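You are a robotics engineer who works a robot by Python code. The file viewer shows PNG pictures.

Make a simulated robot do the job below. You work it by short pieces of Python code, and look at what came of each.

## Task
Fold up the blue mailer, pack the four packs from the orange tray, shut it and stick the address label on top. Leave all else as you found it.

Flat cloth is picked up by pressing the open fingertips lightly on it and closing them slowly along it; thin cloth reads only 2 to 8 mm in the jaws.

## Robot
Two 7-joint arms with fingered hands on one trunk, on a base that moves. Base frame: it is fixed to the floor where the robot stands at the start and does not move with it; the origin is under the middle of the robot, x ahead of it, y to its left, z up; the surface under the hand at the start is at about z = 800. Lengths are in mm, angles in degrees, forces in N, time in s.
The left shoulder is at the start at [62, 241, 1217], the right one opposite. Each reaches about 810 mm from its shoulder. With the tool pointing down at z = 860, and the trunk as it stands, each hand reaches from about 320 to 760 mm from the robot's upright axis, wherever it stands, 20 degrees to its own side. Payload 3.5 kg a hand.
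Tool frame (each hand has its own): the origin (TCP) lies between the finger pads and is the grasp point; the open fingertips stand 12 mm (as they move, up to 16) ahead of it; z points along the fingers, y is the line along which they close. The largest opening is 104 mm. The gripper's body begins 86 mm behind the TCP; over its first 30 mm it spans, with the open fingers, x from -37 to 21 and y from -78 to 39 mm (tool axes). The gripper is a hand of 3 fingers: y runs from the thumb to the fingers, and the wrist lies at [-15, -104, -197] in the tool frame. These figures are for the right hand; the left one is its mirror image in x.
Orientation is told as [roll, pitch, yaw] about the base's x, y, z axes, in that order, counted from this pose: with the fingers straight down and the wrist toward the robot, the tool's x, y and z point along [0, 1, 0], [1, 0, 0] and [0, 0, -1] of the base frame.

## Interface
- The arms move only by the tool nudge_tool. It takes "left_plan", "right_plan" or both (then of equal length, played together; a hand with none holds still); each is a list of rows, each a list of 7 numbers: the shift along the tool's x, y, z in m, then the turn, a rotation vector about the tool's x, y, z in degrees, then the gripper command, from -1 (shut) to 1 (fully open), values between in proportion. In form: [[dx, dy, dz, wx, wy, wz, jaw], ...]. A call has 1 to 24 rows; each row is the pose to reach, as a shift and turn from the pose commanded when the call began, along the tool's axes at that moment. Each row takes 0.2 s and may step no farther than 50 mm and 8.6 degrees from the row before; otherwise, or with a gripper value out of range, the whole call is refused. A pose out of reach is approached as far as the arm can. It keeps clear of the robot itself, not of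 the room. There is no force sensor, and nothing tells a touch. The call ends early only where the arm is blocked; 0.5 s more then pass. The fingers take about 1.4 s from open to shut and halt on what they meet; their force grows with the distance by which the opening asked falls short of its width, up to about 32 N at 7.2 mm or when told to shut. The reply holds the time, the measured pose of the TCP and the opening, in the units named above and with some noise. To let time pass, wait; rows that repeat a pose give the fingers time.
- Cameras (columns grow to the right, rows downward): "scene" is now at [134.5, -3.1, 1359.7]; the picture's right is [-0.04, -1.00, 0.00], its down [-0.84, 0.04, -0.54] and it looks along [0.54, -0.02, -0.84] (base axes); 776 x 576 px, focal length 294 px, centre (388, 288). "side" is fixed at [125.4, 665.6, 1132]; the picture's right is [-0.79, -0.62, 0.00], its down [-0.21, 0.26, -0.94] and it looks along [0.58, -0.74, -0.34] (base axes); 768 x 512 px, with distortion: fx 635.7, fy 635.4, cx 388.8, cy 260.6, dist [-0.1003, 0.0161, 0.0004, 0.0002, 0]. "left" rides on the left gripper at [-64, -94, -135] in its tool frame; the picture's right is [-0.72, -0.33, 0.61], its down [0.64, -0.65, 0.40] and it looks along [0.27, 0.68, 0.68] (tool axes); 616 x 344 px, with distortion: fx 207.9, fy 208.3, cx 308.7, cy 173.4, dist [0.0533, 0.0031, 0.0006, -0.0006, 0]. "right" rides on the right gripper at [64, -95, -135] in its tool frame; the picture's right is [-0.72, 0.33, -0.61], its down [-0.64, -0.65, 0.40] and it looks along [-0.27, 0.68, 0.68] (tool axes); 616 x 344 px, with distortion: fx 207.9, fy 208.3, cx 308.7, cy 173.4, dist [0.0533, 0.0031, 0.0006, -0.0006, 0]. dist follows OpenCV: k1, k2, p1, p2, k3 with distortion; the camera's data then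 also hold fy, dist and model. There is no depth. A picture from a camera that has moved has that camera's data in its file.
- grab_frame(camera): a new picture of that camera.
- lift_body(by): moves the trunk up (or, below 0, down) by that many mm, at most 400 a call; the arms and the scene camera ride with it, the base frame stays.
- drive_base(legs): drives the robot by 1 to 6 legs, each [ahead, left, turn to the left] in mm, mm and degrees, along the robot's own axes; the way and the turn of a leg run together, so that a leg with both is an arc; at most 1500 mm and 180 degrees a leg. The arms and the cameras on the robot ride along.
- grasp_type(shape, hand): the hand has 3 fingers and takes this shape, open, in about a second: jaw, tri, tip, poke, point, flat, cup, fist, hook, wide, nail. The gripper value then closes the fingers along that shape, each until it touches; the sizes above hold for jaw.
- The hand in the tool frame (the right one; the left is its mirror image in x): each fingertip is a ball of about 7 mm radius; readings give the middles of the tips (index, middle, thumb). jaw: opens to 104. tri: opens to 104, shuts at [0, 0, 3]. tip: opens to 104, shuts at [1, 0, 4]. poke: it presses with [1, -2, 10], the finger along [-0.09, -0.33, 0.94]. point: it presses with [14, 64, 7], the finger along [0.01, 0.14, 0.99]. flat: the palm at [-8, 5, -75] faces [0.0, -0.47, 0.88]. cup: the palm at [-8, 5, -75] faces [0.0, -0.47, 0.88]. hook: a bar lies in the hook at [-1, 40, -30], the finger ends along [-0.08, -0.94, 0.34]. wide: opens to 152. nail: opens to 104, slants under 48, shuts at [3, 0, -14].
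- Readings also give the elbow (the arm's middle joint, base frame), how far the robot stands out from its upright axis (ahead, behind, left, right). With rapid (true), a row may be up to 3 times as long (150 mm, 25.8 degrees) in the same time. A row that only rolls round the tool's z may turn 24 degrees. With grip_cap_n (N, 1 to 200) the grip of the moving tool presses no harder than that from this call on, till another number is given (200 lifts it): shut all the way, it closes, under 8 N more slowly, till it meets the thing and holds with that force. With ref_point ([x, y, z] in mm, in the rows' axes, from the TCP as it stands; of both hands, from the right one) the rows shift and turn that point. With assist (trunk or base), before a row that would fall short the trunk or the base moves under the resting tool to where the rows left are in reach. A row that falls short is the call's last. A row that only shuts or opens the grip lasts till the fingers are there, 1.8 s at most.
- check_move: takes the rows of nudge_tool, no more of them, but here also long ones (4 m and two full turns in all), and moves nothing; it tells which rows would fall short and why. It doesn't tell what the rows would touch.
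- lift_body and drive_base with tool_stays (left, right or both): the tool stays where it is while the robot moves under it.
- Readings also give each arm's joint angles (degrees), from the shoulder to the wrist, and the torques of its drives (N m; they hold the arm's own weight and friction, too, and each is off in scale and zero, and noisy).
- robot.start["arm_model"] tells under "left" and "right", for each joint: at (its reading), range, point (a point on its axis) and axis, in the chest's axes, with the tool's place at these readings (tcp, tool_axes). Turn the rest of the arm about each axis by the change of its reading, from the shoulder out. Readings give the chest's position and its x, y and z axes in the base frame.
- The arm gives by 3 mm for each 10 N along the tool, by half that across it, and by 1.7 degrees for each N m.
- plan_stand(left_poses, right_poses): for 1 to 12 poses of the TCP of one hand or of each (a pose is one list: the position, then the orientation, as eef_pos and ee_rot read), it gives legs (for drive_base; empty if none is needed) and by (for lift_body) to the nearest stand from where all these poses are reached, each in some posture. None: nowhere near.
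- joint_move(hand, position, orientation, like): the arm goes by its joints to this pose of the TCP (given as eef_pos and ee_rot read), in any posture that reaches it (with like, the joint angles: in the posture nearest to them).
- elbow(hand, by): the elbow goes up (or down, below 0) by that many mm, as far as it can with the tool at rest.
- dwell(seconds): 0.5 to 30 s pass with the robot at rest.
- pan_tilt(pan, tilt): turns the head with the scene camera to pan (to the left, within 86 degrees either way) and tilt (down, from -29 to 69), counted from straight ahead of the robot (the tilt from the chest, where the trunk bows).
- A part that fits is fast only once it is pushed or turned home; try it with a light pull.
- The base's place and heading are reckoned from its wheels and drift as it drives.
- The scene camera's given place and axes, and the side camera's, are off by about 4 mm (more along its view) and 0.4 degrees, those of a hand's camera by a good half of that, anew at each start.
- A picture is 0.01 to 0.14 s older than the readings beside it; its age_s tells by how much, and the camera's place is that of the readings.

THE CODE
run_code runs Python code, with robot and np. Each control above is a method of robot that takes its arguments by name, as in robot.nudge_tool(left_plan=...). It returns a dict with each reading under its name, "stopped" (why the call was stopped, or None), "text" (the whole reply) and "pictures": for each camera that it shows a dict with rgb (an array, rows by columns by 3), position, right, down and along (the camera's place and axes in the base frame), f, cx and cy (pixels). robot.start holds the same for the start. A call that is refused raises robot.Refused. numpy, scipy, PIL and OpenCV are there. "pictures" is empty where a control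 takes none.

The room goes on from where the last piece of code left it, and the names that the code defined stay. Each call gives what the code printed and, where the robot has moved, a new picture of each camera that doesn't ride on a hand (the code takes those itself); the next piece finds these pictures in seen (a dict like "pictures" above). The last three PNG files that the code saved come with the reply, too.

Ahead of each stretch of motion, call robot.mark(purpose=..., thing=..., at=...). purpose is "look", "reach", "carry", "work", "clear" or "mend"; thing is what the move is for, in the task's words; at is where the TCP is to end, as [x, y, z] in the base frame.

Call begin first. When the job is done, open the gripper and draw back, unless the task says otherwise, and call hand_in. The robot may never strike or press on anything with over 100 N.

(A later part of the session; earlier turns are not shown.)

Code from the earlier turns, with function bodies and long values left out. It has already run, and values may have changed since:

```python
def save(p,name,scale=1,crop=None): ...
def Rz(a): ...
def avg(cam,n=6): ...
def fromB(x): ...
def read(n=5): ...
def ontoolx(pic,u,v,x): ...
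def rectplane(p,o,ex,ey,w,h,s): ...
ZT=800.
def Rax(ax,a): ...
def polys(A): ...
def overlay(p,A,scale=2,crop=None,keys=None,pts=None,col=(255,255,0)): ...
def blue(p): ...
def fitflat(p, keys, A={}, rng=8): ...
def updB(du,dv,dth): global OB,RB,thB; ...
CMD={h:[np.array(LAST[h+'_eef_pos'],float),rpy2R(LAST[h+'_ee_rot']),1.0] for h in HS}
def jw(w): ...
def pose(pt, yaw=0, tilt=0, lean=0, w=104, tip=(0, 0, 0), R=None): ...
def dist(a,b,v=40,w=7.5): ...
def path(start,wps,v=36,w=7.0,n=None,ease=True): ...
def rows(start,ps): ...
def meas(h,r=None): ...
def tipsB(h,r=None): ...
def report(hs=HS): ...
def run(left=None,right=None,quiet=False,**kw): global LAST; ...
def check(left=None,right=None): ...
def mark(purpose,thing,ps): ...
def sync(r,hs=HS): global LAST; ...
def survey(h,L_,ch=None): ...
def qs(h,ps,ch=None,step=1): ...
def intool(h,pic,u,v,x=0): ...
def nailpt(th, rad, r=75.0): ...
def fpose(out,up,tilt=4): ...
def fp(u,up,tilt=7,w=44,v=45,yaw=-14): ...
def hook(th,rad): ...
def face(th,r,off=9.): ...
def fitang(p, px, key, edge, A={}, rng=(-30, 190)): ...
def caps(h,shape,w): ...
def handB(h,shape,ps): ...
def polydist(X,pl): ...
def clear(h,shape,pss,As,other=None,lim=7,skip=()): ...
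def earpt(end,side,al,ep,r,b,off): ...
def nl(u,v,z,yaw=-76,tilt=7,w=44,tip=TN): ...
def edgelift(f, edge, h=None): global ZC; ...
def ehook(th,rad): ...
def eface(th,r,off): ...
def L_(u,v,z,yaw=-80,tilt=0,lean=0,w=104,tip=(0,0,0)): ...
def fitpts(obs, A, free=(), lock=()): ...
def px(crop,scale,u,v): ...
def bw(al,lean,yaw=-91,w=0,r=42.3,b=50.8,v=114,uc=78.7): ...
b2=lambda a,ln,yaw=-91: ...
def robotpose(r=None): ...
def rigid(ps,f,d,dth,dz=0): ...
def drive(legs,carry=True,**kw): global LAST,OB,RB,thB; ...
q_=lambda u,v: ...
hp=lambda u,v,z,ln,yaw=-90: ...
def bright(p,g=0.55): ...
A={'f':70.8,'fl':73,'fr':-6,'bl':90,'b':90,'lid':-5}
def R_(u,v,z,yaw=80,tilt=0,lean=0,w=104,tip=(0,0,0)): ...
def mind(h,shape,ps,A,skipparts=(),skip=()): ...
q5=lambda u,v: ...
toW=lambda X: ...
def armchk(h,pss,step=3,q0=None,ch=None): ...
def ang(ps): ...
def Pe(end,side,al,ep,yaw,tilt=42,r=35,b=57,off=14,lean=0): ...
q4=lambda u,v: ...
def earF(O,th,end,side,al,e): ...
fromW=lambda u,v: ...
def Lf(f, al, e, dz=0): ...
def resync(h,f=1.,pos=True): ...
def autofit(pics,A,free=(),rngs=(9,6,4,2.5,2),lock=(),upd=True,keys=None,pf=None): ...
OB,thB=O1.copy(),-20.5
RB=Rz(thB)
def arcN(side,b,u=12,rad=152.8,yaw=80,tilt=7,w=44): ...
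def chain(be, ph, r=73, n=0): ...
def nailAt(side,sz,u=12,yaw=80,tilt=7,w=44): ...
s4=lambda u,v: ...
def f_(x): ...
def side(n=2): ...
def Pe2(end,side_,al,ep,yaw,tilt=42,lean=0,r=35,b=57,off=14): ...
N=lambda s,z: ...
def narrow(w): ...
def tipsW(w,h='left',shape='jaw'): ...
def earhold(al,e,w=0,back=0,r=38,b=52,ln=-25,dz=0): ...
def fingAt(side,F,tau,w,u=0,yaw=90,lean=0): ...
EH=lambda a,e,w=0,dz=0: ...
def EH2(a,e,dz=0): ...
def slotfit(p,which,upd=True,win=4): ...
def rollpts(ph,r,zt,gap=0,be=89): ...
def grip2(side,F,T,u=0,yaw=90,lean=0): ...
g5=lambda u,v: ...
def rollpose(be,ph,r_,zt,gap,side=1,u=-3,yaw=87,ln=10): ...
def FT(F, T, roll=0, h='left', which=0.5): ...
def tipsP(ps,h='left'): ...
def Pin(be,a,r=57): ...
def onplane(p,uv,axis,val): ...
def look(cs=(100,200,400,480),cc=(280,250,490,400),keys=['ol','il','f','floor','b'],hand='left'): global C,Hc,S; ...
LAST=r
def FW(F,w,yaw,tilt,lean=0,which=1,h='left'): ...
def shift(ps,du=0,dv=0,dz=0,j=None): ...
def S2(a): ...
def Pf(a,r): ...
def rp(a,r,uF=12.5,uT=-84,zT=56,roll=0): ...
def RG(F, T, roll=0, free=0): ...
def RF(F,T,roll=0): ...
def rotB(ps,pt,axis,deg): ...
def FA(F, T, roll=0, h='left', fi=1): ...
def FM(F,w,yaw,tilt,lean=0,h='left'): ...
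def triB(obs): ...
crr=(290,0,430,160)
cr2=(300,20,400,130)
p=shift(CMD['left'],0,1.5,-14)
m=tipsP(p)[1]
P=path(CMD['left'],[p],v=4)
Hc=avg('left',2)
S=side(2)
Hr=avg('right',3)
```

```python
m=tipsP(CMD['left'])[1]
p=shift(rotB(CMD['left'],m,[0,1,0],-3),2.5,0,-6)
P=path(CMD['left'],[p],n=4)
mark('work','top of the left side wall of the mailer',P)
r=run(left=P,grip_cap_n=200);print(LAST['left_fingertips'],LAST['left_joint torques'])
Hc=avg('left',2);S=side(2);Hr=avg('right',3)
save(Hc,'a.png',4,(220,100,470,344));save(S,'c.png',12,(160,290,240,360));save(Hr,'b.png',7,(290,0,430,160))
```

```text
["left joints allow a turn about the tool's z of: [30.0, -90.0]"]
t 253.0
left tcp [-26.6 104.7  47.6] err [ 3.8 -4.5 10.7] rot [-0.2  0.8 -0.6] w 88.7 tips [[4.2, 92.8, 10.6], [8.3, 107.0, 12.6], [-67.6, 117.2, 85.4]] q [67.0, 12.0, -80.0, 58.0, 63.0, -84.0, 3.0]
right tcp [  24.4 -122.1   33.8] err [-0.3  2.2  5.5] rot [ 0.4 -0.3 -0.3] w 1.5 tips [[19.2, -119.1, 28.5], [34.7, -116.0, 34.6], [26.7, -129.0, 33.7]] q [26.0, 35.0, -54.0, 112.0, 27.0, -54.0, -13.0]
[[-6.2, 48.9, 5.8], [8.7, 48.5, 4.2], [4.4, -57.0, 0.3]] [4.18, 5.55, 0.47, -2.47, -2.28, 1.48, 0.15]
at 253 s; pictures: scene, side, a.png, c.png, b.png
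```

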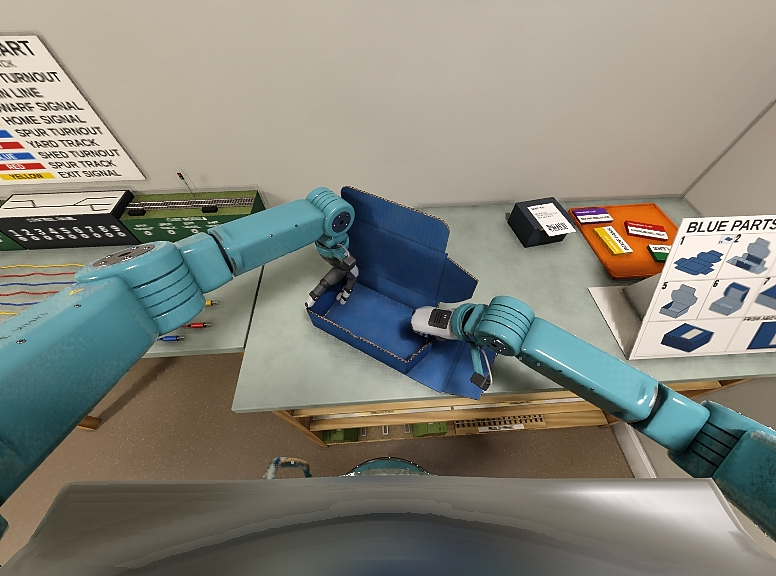

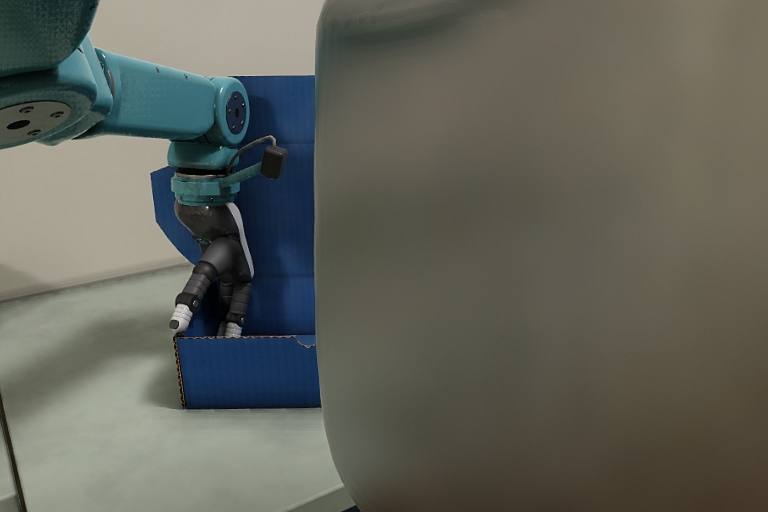

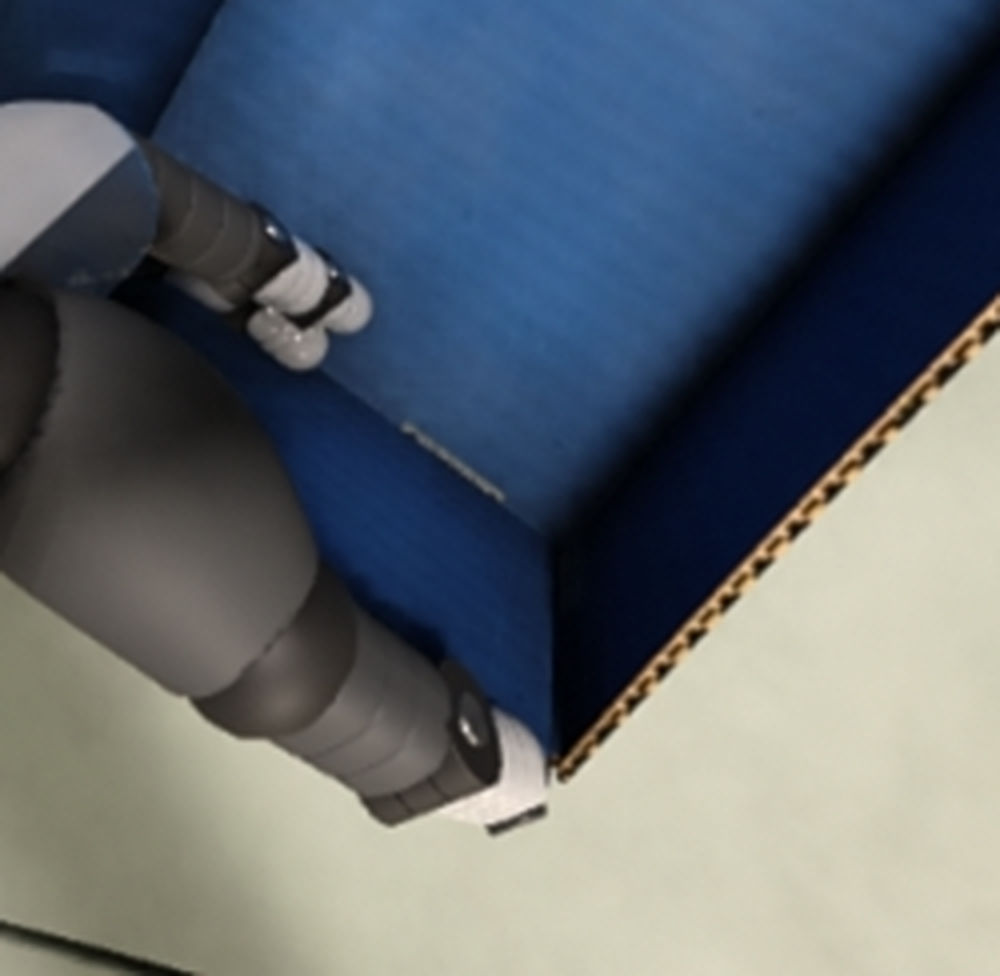

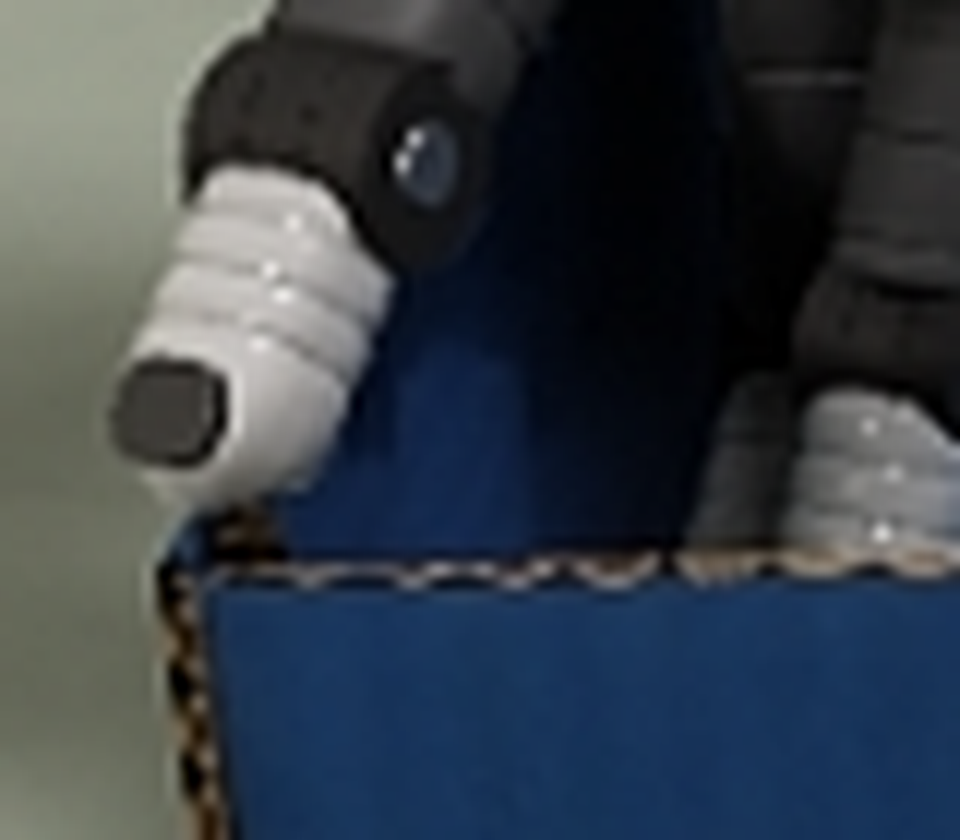

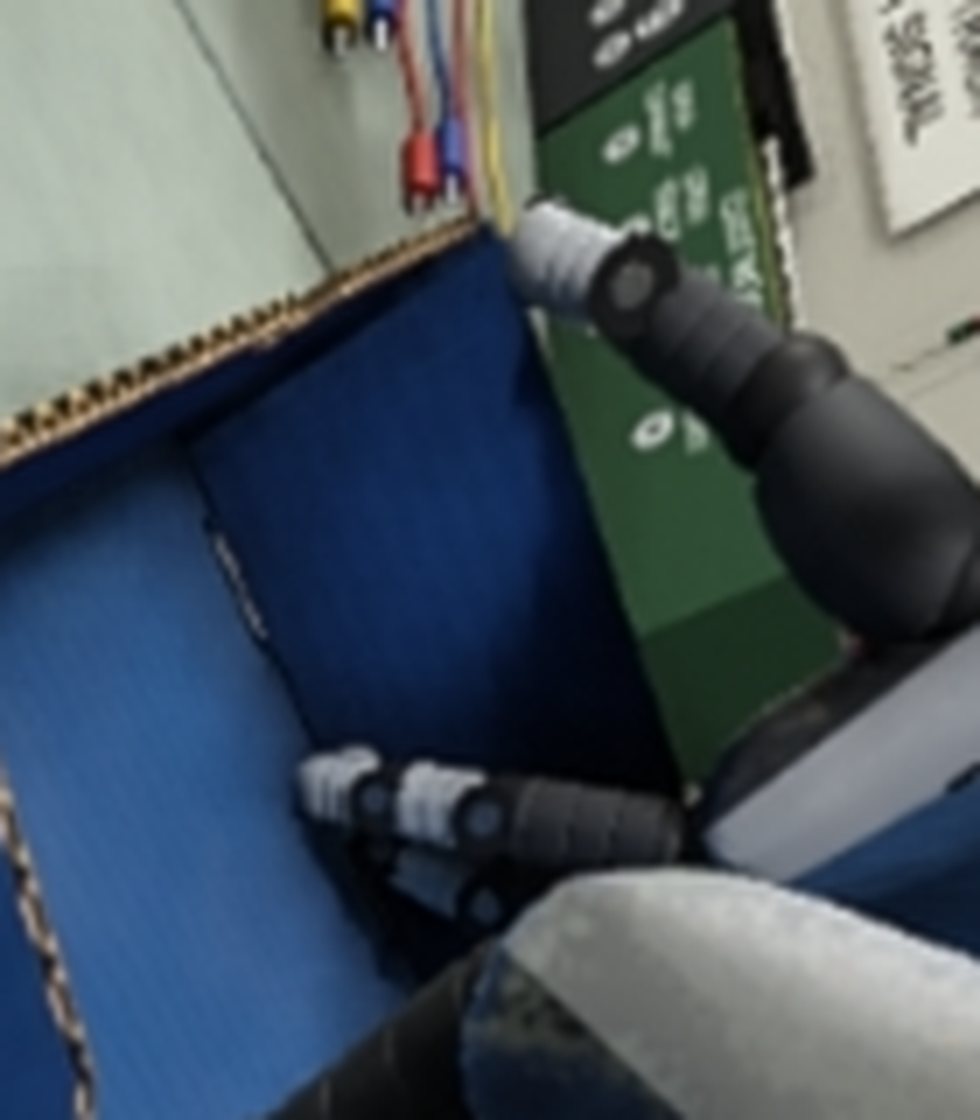

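```python
m=tipsP(CMD['left'])[1]
p=shift(rotB(rotB(CMD['left'],m,[0,1,0],-1.5),m,[0,0,1],4),2,3,-1);print(tipsP(p))
P=path(CMD['left'],[p],n=3)
r=run(left=P);print(LAST['left_fingertips'],LAST['left_joint torques'])
Hc=avg('left',4);S=side(4);Hr=avg('right',8)
save(Hc,'a.png',12,(290,180,370,250));save(S,'c.png',12,(160,290,240,360));save(Hr,'b.png',14,(305,55,365,145))
```

```text
[[  4.9 100.4   2. ]
 [  7.6 117.7   2.7]
 [-67.5 113.9  63.9]]
["left joints allow a turn about the tool's z of: [30.0, -80.0]"]
t 253.8
left tcp [-26.1 106.6  47.1] err [ 2.7 -3.1 12.2] rot [-0.6  1.4 -1. ] w 89.4 tips [[5.0, 96.3, 10.5], [7.8, 110.4, 14.1], [-68.5, 119.0, 84.9]] q [67.0, 13.0, -79.0, 59.0, 63.0, -84.0, 6.0]
right tcp [  24.5 -122.3   33.8] err [-0.2  2.   5.5] rot [ 0.5 -0.4 -0.3] w 1.5 tips [[19.3, -119.3, 28.5], [33.9, -116.7, 34.4], [26.8, -129.2, 33.8]] q [26.0, 35.0, -54.0, 112.0, 27.0, -54.0, -13.0]
[[-6.5, 48.2, 6.5], [8.0, 46.6, 3.8], [6.6, -57.8, 0.2]] [4.72, 5.66, 0.19, -3.79, -3.06, 1.7, 0.38]
at 254 s; pictures: scene, side, a.png, c.png, b.png
```

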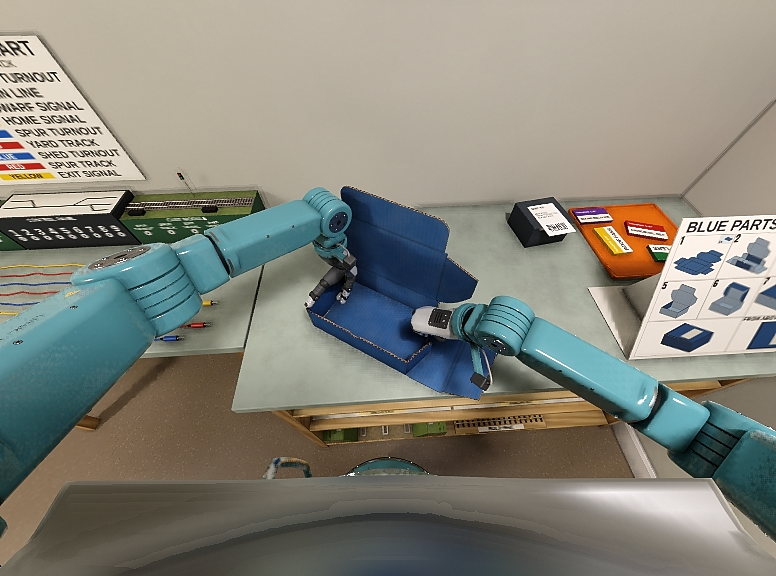

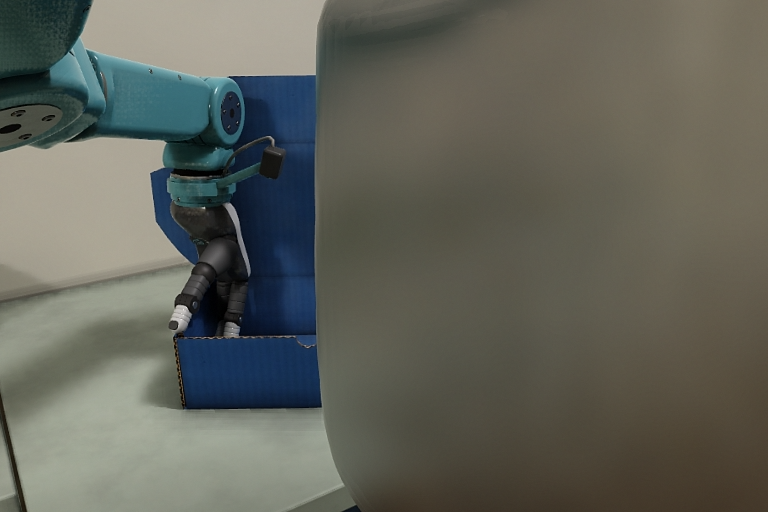

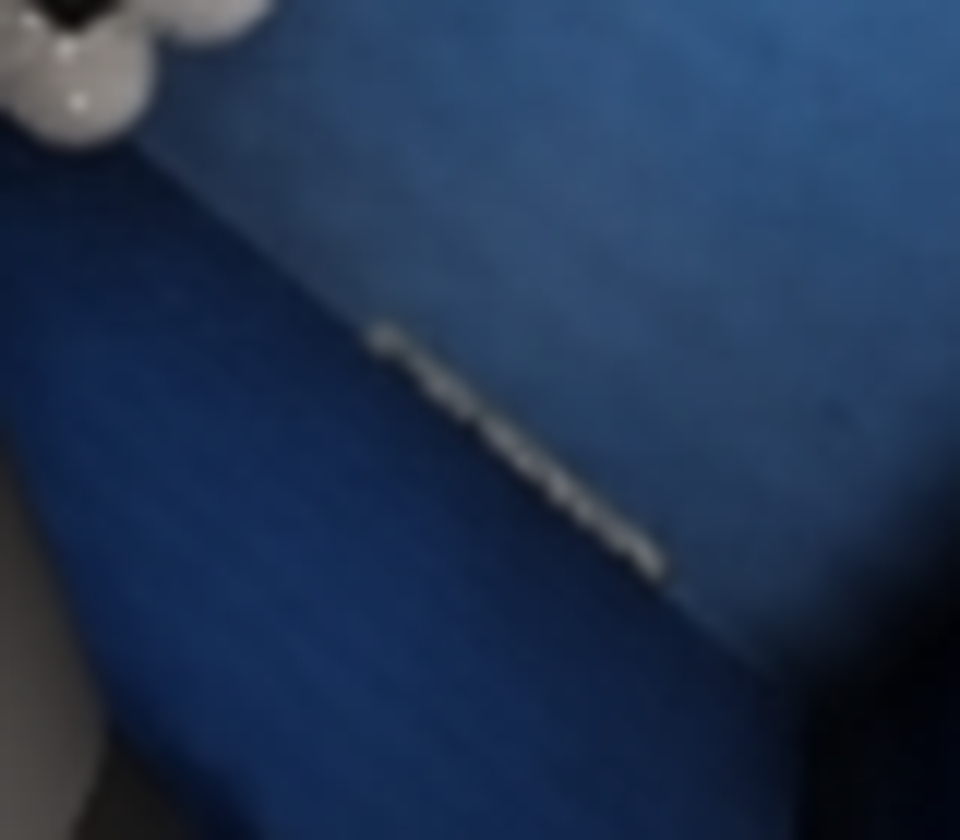

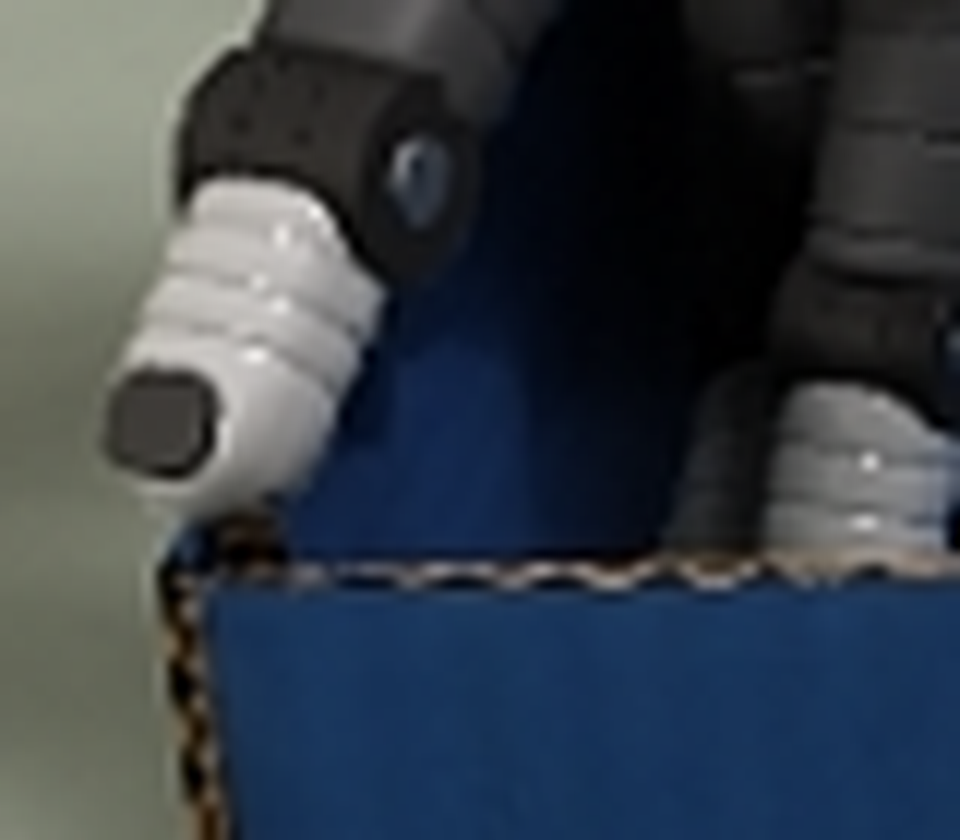

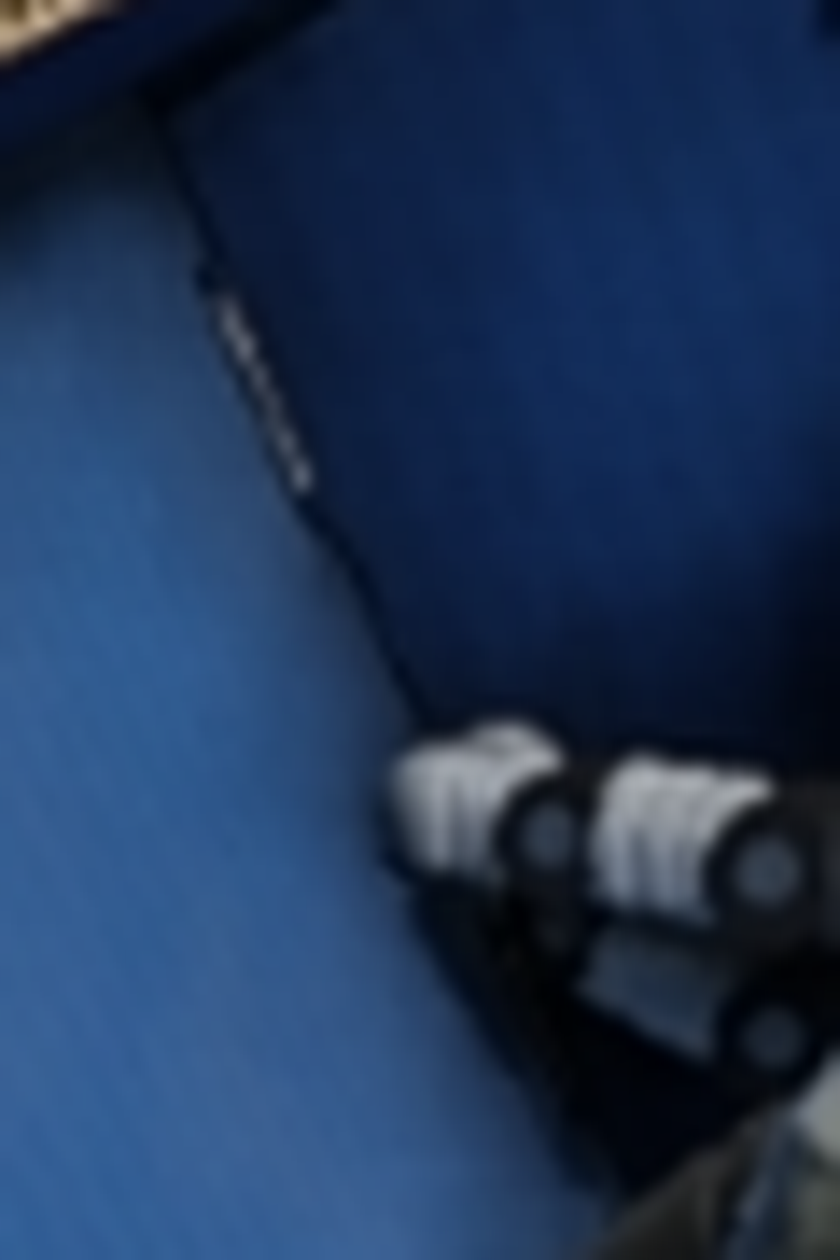

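```python
p0,R0_=meas('left')
p=[p0+RB@[-1,-5,9],R0_,CMD['left'][2]];p=rotB(p,tipsP(p)[2],[0,0,1],-3);print(tipsP(p))
P=path(CMD['left'],[p],n=5)
mark('work','left side wall of the mailer: let go lightly to try the tabs',P)
r=run(left=P,grip_cap_n=10);print(LAST['left_fingertips'],LAST['left_joint torques'])
Hc=avg('left',4);S=side(4);Hr=avg('right',8)
save(Hc,'a.png',4,(220,100,470,344));save(S,'c.png',12,(160,290,240,360));save(Hr,'b.png',7,(290,0,430,160))
```

```text
[[  4.7  87.7  22.5]
 [  8.6 104.8  22.9]
 [-65.  106.8  86. ]]
["left joints allow a turn about the tool's z of: [30.0, -90.0]"]
t 255.2
left tcp [-27.8  99.2  57.4] err [-0.4 -0.5  1.3] rot [ 0.   0.1 -0.1] w 87.0 tips [[6.4, 87.2, 20.3], [9.3, 103.3, 22.0], [-62.0, 106.2, 82.1]] q [68.0, 14.0, -79.0, 62.0, 63.0, -85.0, 6.0]
right tcp [  24.6 -122.2   33.8] err [-0.1  2.1  5.5] rot [ 0.4 -0.2 -0.4] w 1.5 tips [[19.4, -119.1, 28.5], [34.0, -116.5, 34.4], [26.9, -129.0, 33.7]] q [26.0, 35.0, -54.0, 112.0, 27.0, -54.0, -13.0]
[[-5.6, 51.4, 4.4], [10.8, 50.2, 4.0], [0.4, -42.6, 4.1]] [12.02, -0.61, 5.46, 1.7, -0.29, -0.03, -0.05]
at 255 s; pictures: scene, side, a.png, c.png, b.png
```

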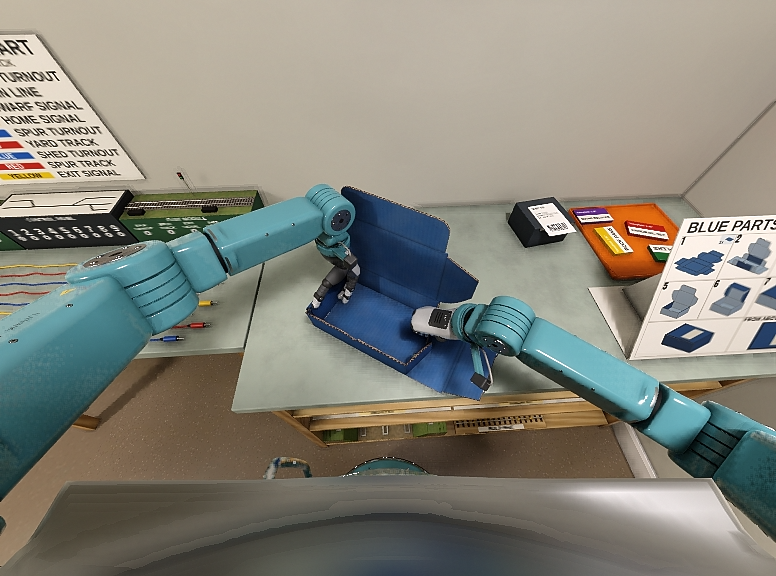

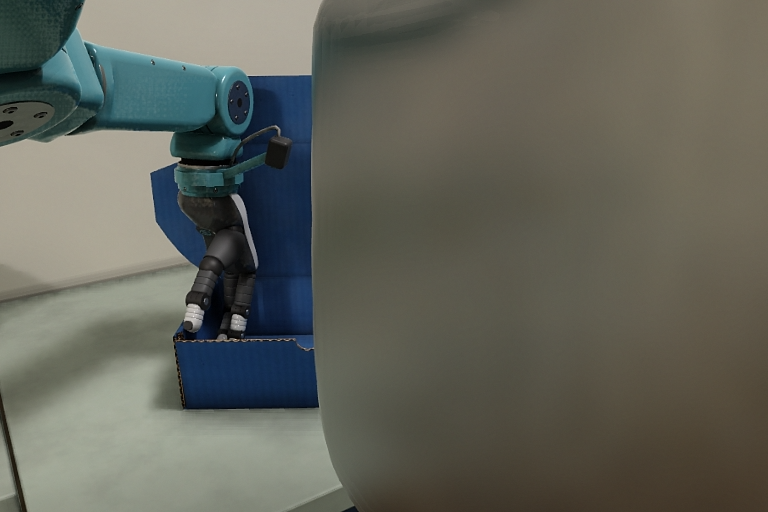

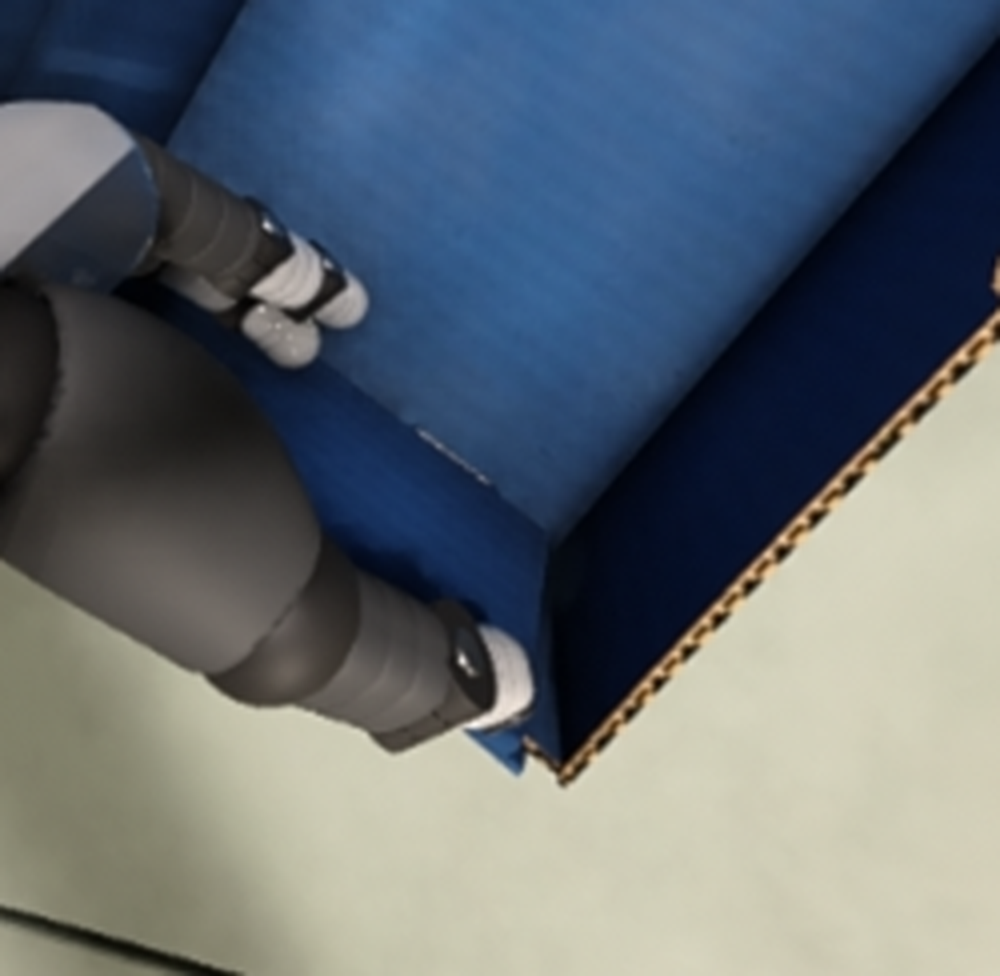

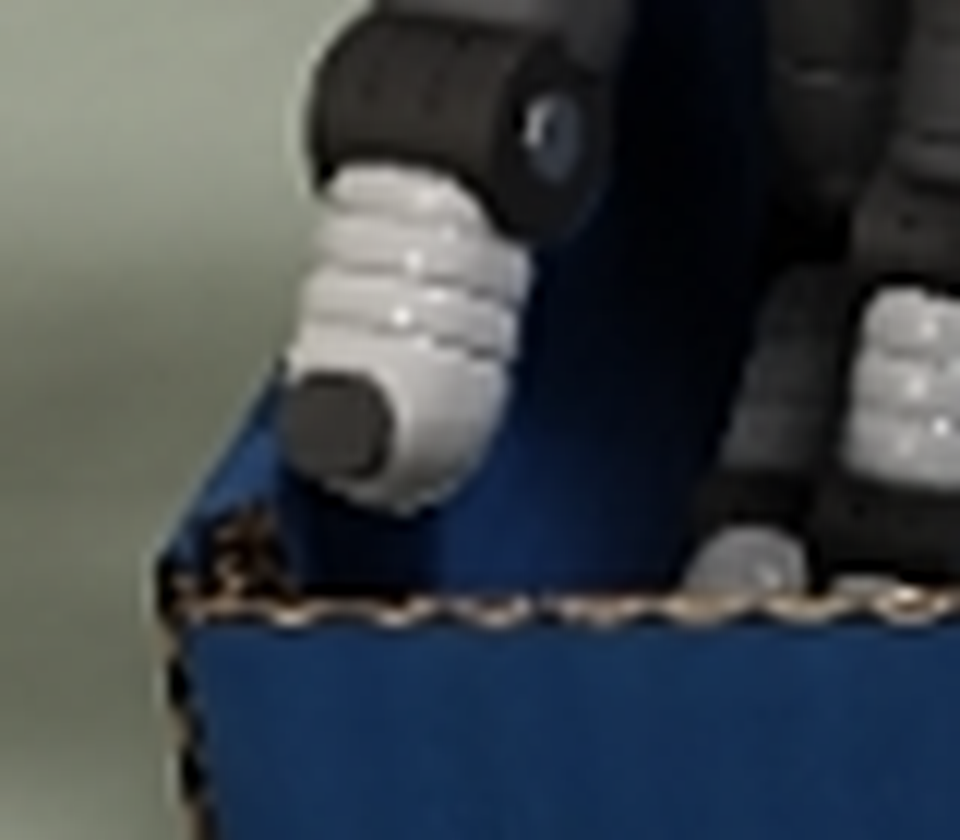

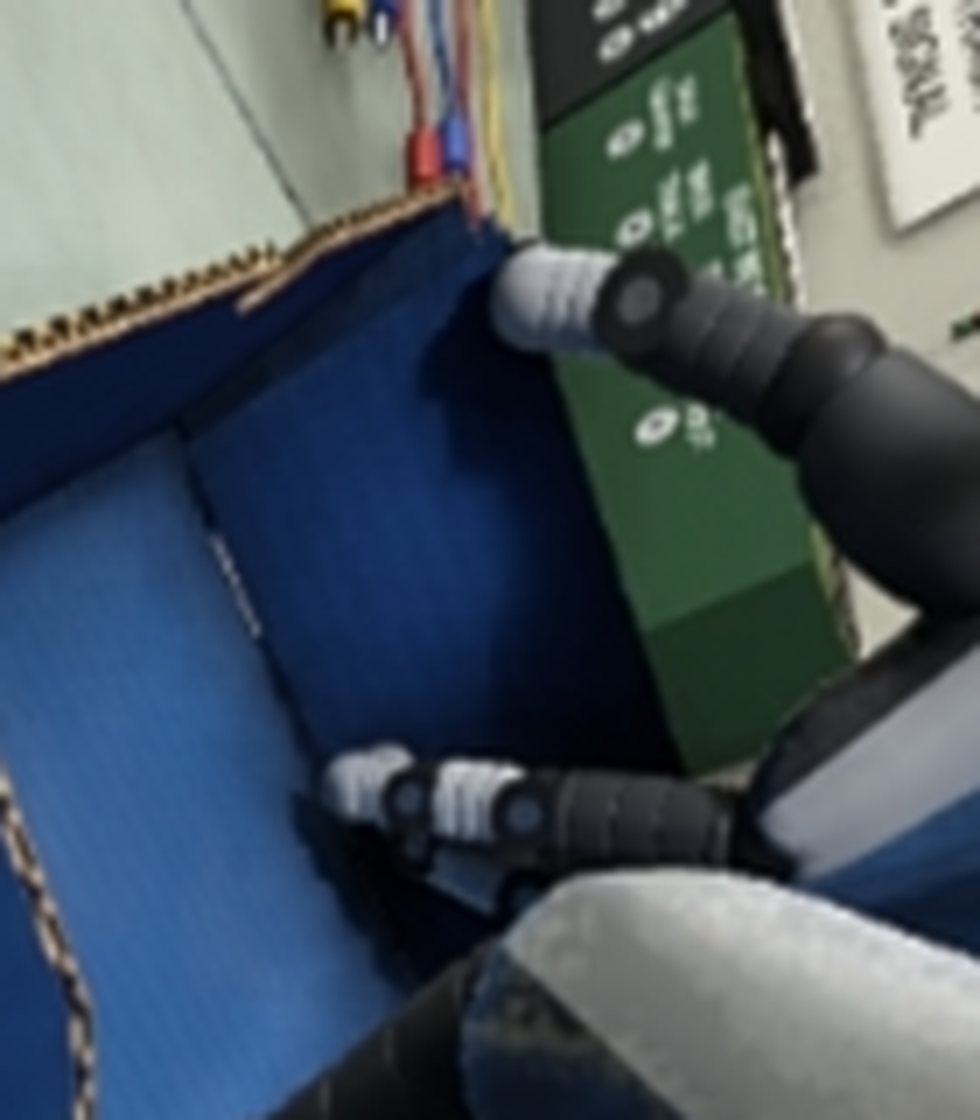

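```python
A.update(ol=90,il=180,f=83.5,b=90.5,br=85,fr=70)
C=avg('scene',8)
autofit(C,A,free=['b','f','or','ir'],keys=['lid','dr','dl','tuck','or','ol','floor','f','ir'],upd=False)
save(overlay(C,A,5,(280,240,510,410),keys=['ol','il','f','floor','b','dr','lid','or','ir','fr']),'b.png')
W=[FT([8,99,27],[-62,118,98],4,which=1),FT([8,98,34],[-42,152,92],2,which=1),FT([8,99,40],[-10,152,60],0,which=1),pose((0,118.5,46),-90,0,0,w=26)]
for p in W: print(ang(p),round((p[2]+1)*52),tipsP(p).tolist())
P=path([CMD['left'][0],CMD['left'][1],jw(88)],W,v=24,w=7.5);print([round((p[2]+1)*52,1) for p in P])
clear('left','jaw',P,A,lim=4,other=('right','jaw',CMD['right']));armchk('left',P,3)
```

```text
auto [-3.3  0.8  1.2] {'b': 89.8, 'f': 83.5, 'or': 8.3, 'ir': 26.4} n 195 med 0.14
[-24.3 -43.9  -2.3] 87 [[1.2, 82.9, 27.9], [8.0, 99.0, 27.0], [-62.0, 118.0, 98.0]]
[-56.1 -37.6  -3.5] 79 [[-6.2, 87.9, 35.0], [8.0, 98.0, 34.0], [-42.0, 152.0, 92.0]]
[-82.9 -18.8  -3.8] 43 [[-9.2, 96.6, 40.8], [8.0, 99.0, 40.0], [-10.0, 152.0, 60.0]]
[-90.  -0.   0.] 26 [[-6.0, 98.5, 42.3], [11.2, 98.5, 42.4], [0.0, 139.5, 43.1]]
[87.7, 86.8, 85.6, 84.0, 82.1, 79.5, 75.4, 67.8, 58.4, 49.0, 41.3, 34.8, 28.8, 26.0]
0 tuck:wrist -6, il:middletip 3
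1 lid:wrist -1, dl:wrist 2, tuck:wrist -16
2 lid:wrist 2, tuck:wrist -13
3 tuck:wrist -10
4 tuck:wrist -7
5 tuck:wrist -3
6 tuck:wrist 2
0 [ 68.  13. -79.  61.  64. -86.   1.] 0.0 0.0 elbowW [-170.  449. 1131.] wristW [  35.  265. 1076.] board 554
3 [ 69.  12. -80.  60.  67. -86. -21.] 0.0 0.0 elbowW [-167.  447. 1137.] wristW [  39.  266. 1081.] board 555
6 [ 69.  16. -80.  63.  71. -82. -42.] 0.0 0.0 elbowW [-170.  465. 1137.] wristW [  37.  284. 1085.] board 573
9 [ 67.  17. -75.  57.  80. -80. -71.] 0.0 0.0 elbowW [-174.  471. 1131.] wristW [  54.  319. 1076.] board 609
12 [  65.   14.  -66.   40.   93.  -84. -101.] 0.0 0.0 elbowW [-174.  455. 1124.] wristW [  82.  372. 1050.] board 663
13 [  66.   11.  -65.   33.   95.  -85. -108.] 0.0 0.0 elbowW [-172.  444. 1126.] wristW [  88.  380. 1043.] board 672
at 255 s; pictures: b.png
```

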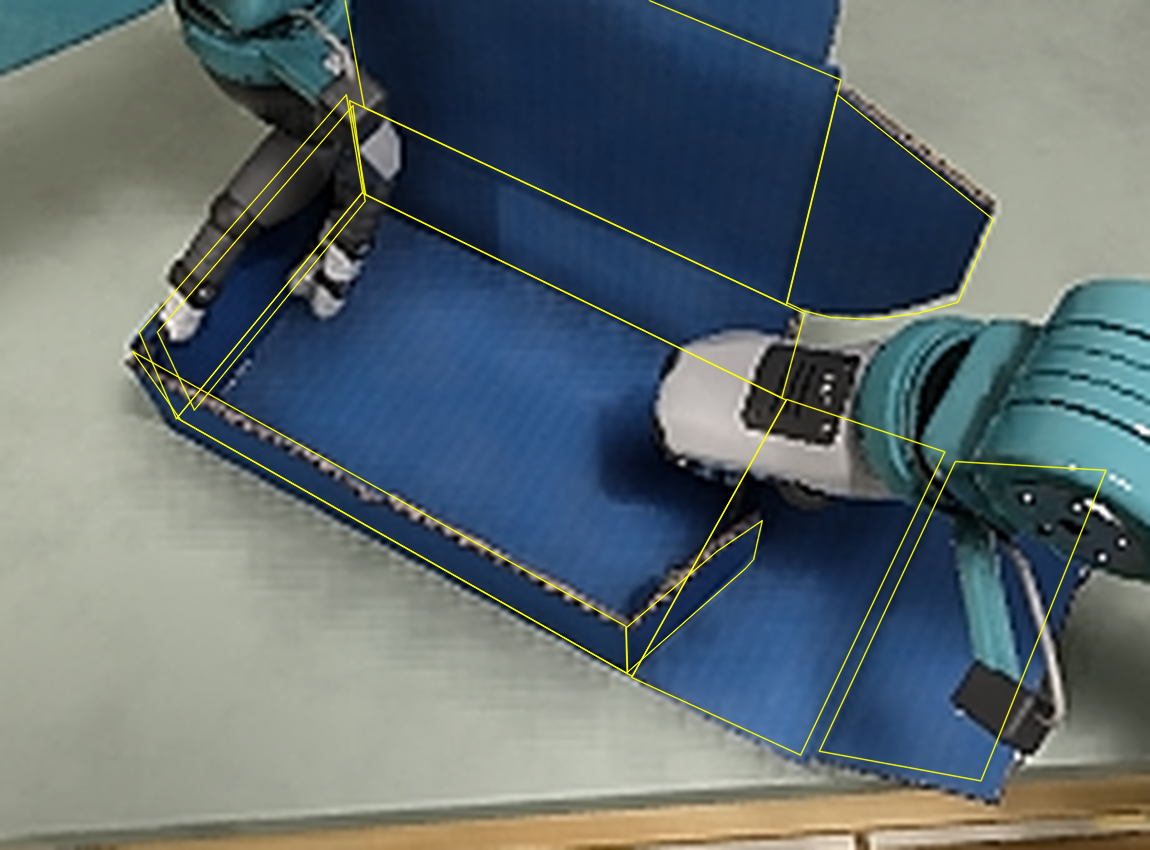

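```python
updB(-1.5,1.5,0.8);A['or']=9;A['ir']=26.5;A['b']=90
W=[FT([-6,97,33],[-76,112,102],4,which=1),FT([-2,97,38],[-52,154,92],2,which=1),FT([6,98,42],[-14,152,60],0,which=1),pose((0,118.5,46),-90,0,0,w=26)]
P=path([CMD['left'][0],CMD['left'][1],jw(88)],W,v=24,w=7.5);print([round((p[2]+1)*52,1) for p in P])
clear('left','jaw',P,A,lim=4,other=('right','jaw',CMD['right']));check(left=P)
def withB(O,th):
    global OB,RB,thB
    old=(OB.copy(),thB);OB=np.array(O,float);thB=th;RB=Rz(th);return old
rp_,rh_=robotpose();print(rp_,rh_)
def rollR(be,ph,r,tau,w=28,u=-3,yaw=90,ln=0): return fingAt(-1,chain(be,ph,r,9),tau,w,u,yaw,ln)
for ah,lf,dth in [(430,0,0),(430,20,-8),(400,20,-8),(400,0,0)]:
    old=withB(rp_+Rz(rh_)@[ah,lf,0],rh_+dth);print('--',ah,lf,dth,toW(OB).round())
    armchk('left',[pose((0,118,42),-90,0,0)],q0=[65,14,-66,40,93,-84,-101])
    armchk('right',[rollR(20,27,66,55),rollR(70,35,60,50),rollR(89,60,45,40),rollR(89,90,35,20),rollR(89,135,33,-10),rollR(89,180,35,-25)],1)
    withB(*old)
```

```text
B [559.9 244.    0. ] -49.9
[86.3, 83.8, 82.5, 81.6, 80.6, 79.3, 77.0, 70.7, 61.3, 51.3, 42.9, 35.8, 29.2, 26.0]
0 tuck:wrist 1
1 tuck:wrist 3
left 14 ['every row is in reach']
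[127.7 370.2   0. ] -20.4
-- 430 0 0 [-58. 165.   0.]
0 [ 46.  35. -60.  88.  81. -62. -55.] 0.0 0.0 elbowW [-258.  563. 1075.] wristW [ -42.  388. 1039.] board 678
0 [  43.   26.   -4.   16.  103. -113. -124.] 11.2 1.5 elbowW [-251. -199. 1065.] wristW [ -59. -315.  897.] board -23
1 [ 23.  19.  -0.  70. 105. -96. -91.] 0.0 0.0 elbowW [-323. -170. 1002.] wristW [ -47. -209.  973.] board 80
2 [ 22.  16.  -7.  78.  94. -88. -85.] 0.0 0.0 elbowW [-327. -151.  994.] wristW [ -47. -144.  988.] board 145
3 [ 24.  18. -15.  89.  77. -86. -71.] 0.0 0.0 elbowW [-318. -159. 1000.] wristW [ -47. -103. 1038.] board 189
4 [ 32.  16. -30.  94.  51. -94. -53.] 0.0 0.0 elbowW [-283. -141. 1014.] wristW [ -46.   -9. 1084.] board 250
5 [ 36.  15. -38.  91.  40. -99. -48.] 0.0 0.0 elbowW [-268. -130. 1021.] wristW [ -46.   31. 1078.] board 257
-- 430 20 -8 [-58. 185.   0.]
0 [ 50.  34. -62.  79.  89. -67. -69.] 0.0 0.0 elbowW [-241.  556. 1086.] wristW [ -11.  403. 1039.] board 692
0 [  19.   23.   10.   52.  107. -104. -109.] 0.0 0.0 elbowW [-347. -191. 1000.] wristW [-115. -297.  886.] board -1
1 [ 12.  14.   6.  86. 100. -89. -85.] 0.0 0.0 elbowW [-376. -147.  976.] wristW [ -99. -187.  973.] board 112
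2 [ 13.  11.  -2.  91.  87. -82. -79.] 0.0 0.0 elbowW [-370. -127.  973.] wristW [ -90. -123.  988.] board 173
3 [ 17.  13. -10.  99.  68. -84. -64.] 0.0 0.0 elbowW [-353. -133.  979.] wristW [ -84.  -82. 1038.] board 218
4 [ 27.  10. -26.  99.  41. -96. -46.] 0.0 0.0 elbowW [-305. -113.  995.] wristW [ -71.   11. 1084.] board 279
5 [  31.    9.  -34.   95.   32. -102.  -42.] 0.0 0.0 elbowW [-286. -103. 1004.] wristW [ -65.   51. 1078.] board 281
-- 400 20 -8 [-88. 186.   0.]
0 [ 47.  38. -62.  88.  87. -65. -64.] 0.0 0.0 elbowW [-259.  574. 1083.] wristW [ -41.  404. 1039.] board 693
0 [  11.   23.   12.   61.  110. -103. -107.] 0.0 0.0 elbowW [-382. -192.  991.] wristW [-145. -297.  886.] board 16
1 [  6.  14.   7.  93. 101. -88. -84.] 0.0 0.0 elbowW [-407. -149.  972.] wristW [-129. -187.  973.] board 123
2 [  7.  11.  -1.  98.  87. -82. -78.] 0.0 0.0 elbowW [-399. -129.  968.] wristW [-120. -123.  988.] board 181
3 [ 11.  13.  -9. 106.  67. -84. -62.] 0.0 0.0 elbowW [-381. -135.  973.] wristW [-114.  -82. 1038.] board 226
4 [ 22.  11. -26. 107.  40. -98. -45.] 0.0 0.0 elbowW [-330. -115.  984.] wristW [-101.   11. 1084.] board 289
5 [  26.   10.  -34.  102.   30. -105.  -41.] 0.0 0.0 elbowW [-310. -106.  992.] wristW [ -95.   51. 1078.] board 289
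-- 400 0 0 [-88. 166.   0.]
0 [ 42.  38. -59.  96.  78. -62. -51.] 0.0 0.0 elbowW [-276.  577. 1069.] wristW [ -72.  388. 1039.] board 680
0 [  36.   28.   -8.   24.  110. -113. -122.] 0.1 0.0 elbowW [-276. -207. 1048.] wristW [ -78. -320.  886.] board -31
1 [ 17.  24.  -4.  79. 111. -91. -90.] 0.0 0.0 elbowW [-355. -192.  998.] wristW [ -77. -209.  973.] board 85
2 [ 17.  21. -11.  87.  99. -83. -83.] 0.0 0.0 elbowW [-355. -175.  991.] wristW [ -77. -144.  988.] board 150
3 [ 20.  24. -18.  97.  80. -81. -68.] 0.0 0.0 elbowW [-342. -184.  999.] wristW [ -77. -103. 1038.] board 195
4 [ 30.  20. -33. 102.  53. -93. -48.] 0.0 0.0 elbowW [-299. -162. 1011.] wristW [ -76.   -9. 1084.] board 250
5 [ 34.  19. -42.  99.  42. -99. -43.] 0.0 0.0 elbowW [-281. -149. 1017.] wristW [ -76.   31. 1078.] board 252
at 255 s; pictures: scene, side
```

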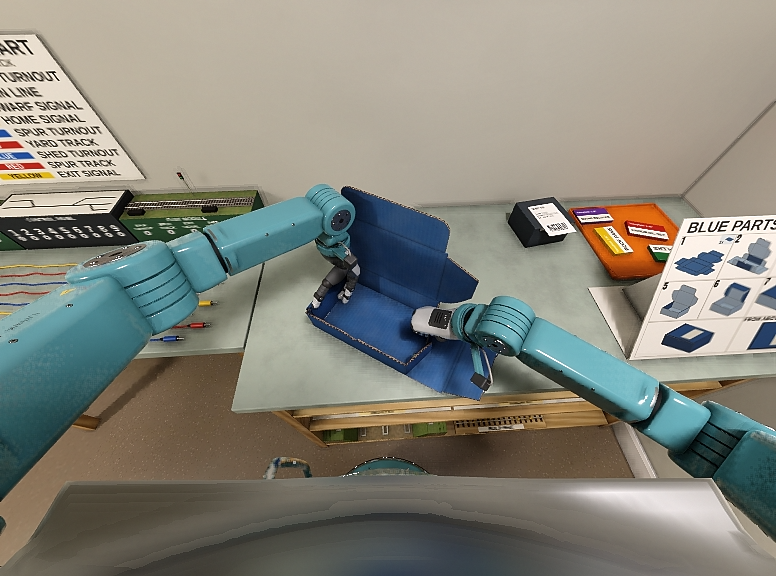

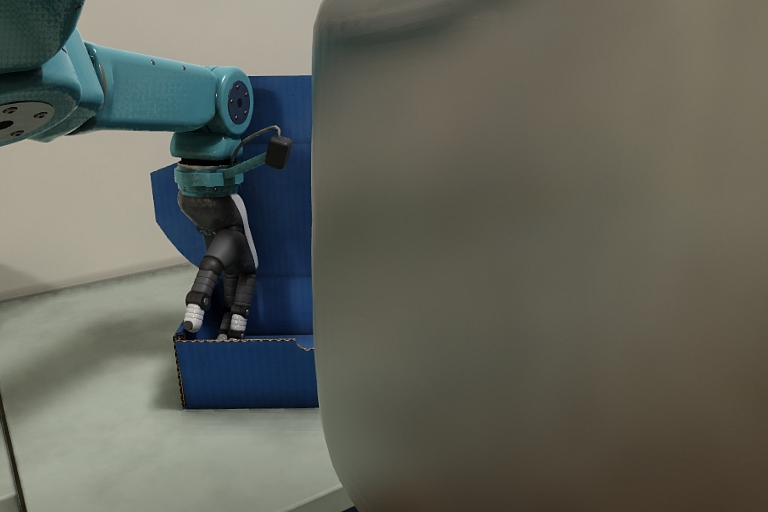

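```python
for p,w in zip(P,[92,92,92,92,92,86,79,70,61,51,43,36,30,26]): p[2]=jw(w)
mark('reach','finished left wall of the mailer',P)
r=run(left=P,grip_cap_n=200);print(LAST['left_fingertips'])
Hc=avg('left',4);S=side(4);Hr=avg('right',8)
save(Hc,'a.png',2);save(S,'c.png',6,(150,260,300,420));save(Hr,'b.png',7,(290,0,430,160))
```

```text
["left joints allow a turn about the tool's z of: [10.0, -240.0]"]
t 258.6
left tcp [  1.7 117.5  46.7] err [ 1.7 -1.   0.7] rot [-0.1  0.2  0. ] w 33.2 tips [[-4.0, 93.6, 42.2], [12.4, 93.0, 42.2], [0.9, 137.1, 44.6]] q [65.0, 13.0, -65.0, 36.0, 96.0, -85.0, -106.0]
right tcp [  24.5 -124.    34.1] err [0.1 2.1 5.8] rot [ 0.4 -0.2 -0.4] w 1.8 tips [[19.4, -120.9, 28.8], [34.0, -118.5, 34.7], [26.8, -130.9, 34.0]] q [26.0, 35.0, -54.0, 112.0, 27.0, -54.0, -13.0]
[[-5.7, 23.9, 4.6], [10.7, 24.5, 4.5], [-0.8, -19.6, 2.1]]
at 260 s; pictures: scene, side, a.png, c.png, b.png
```

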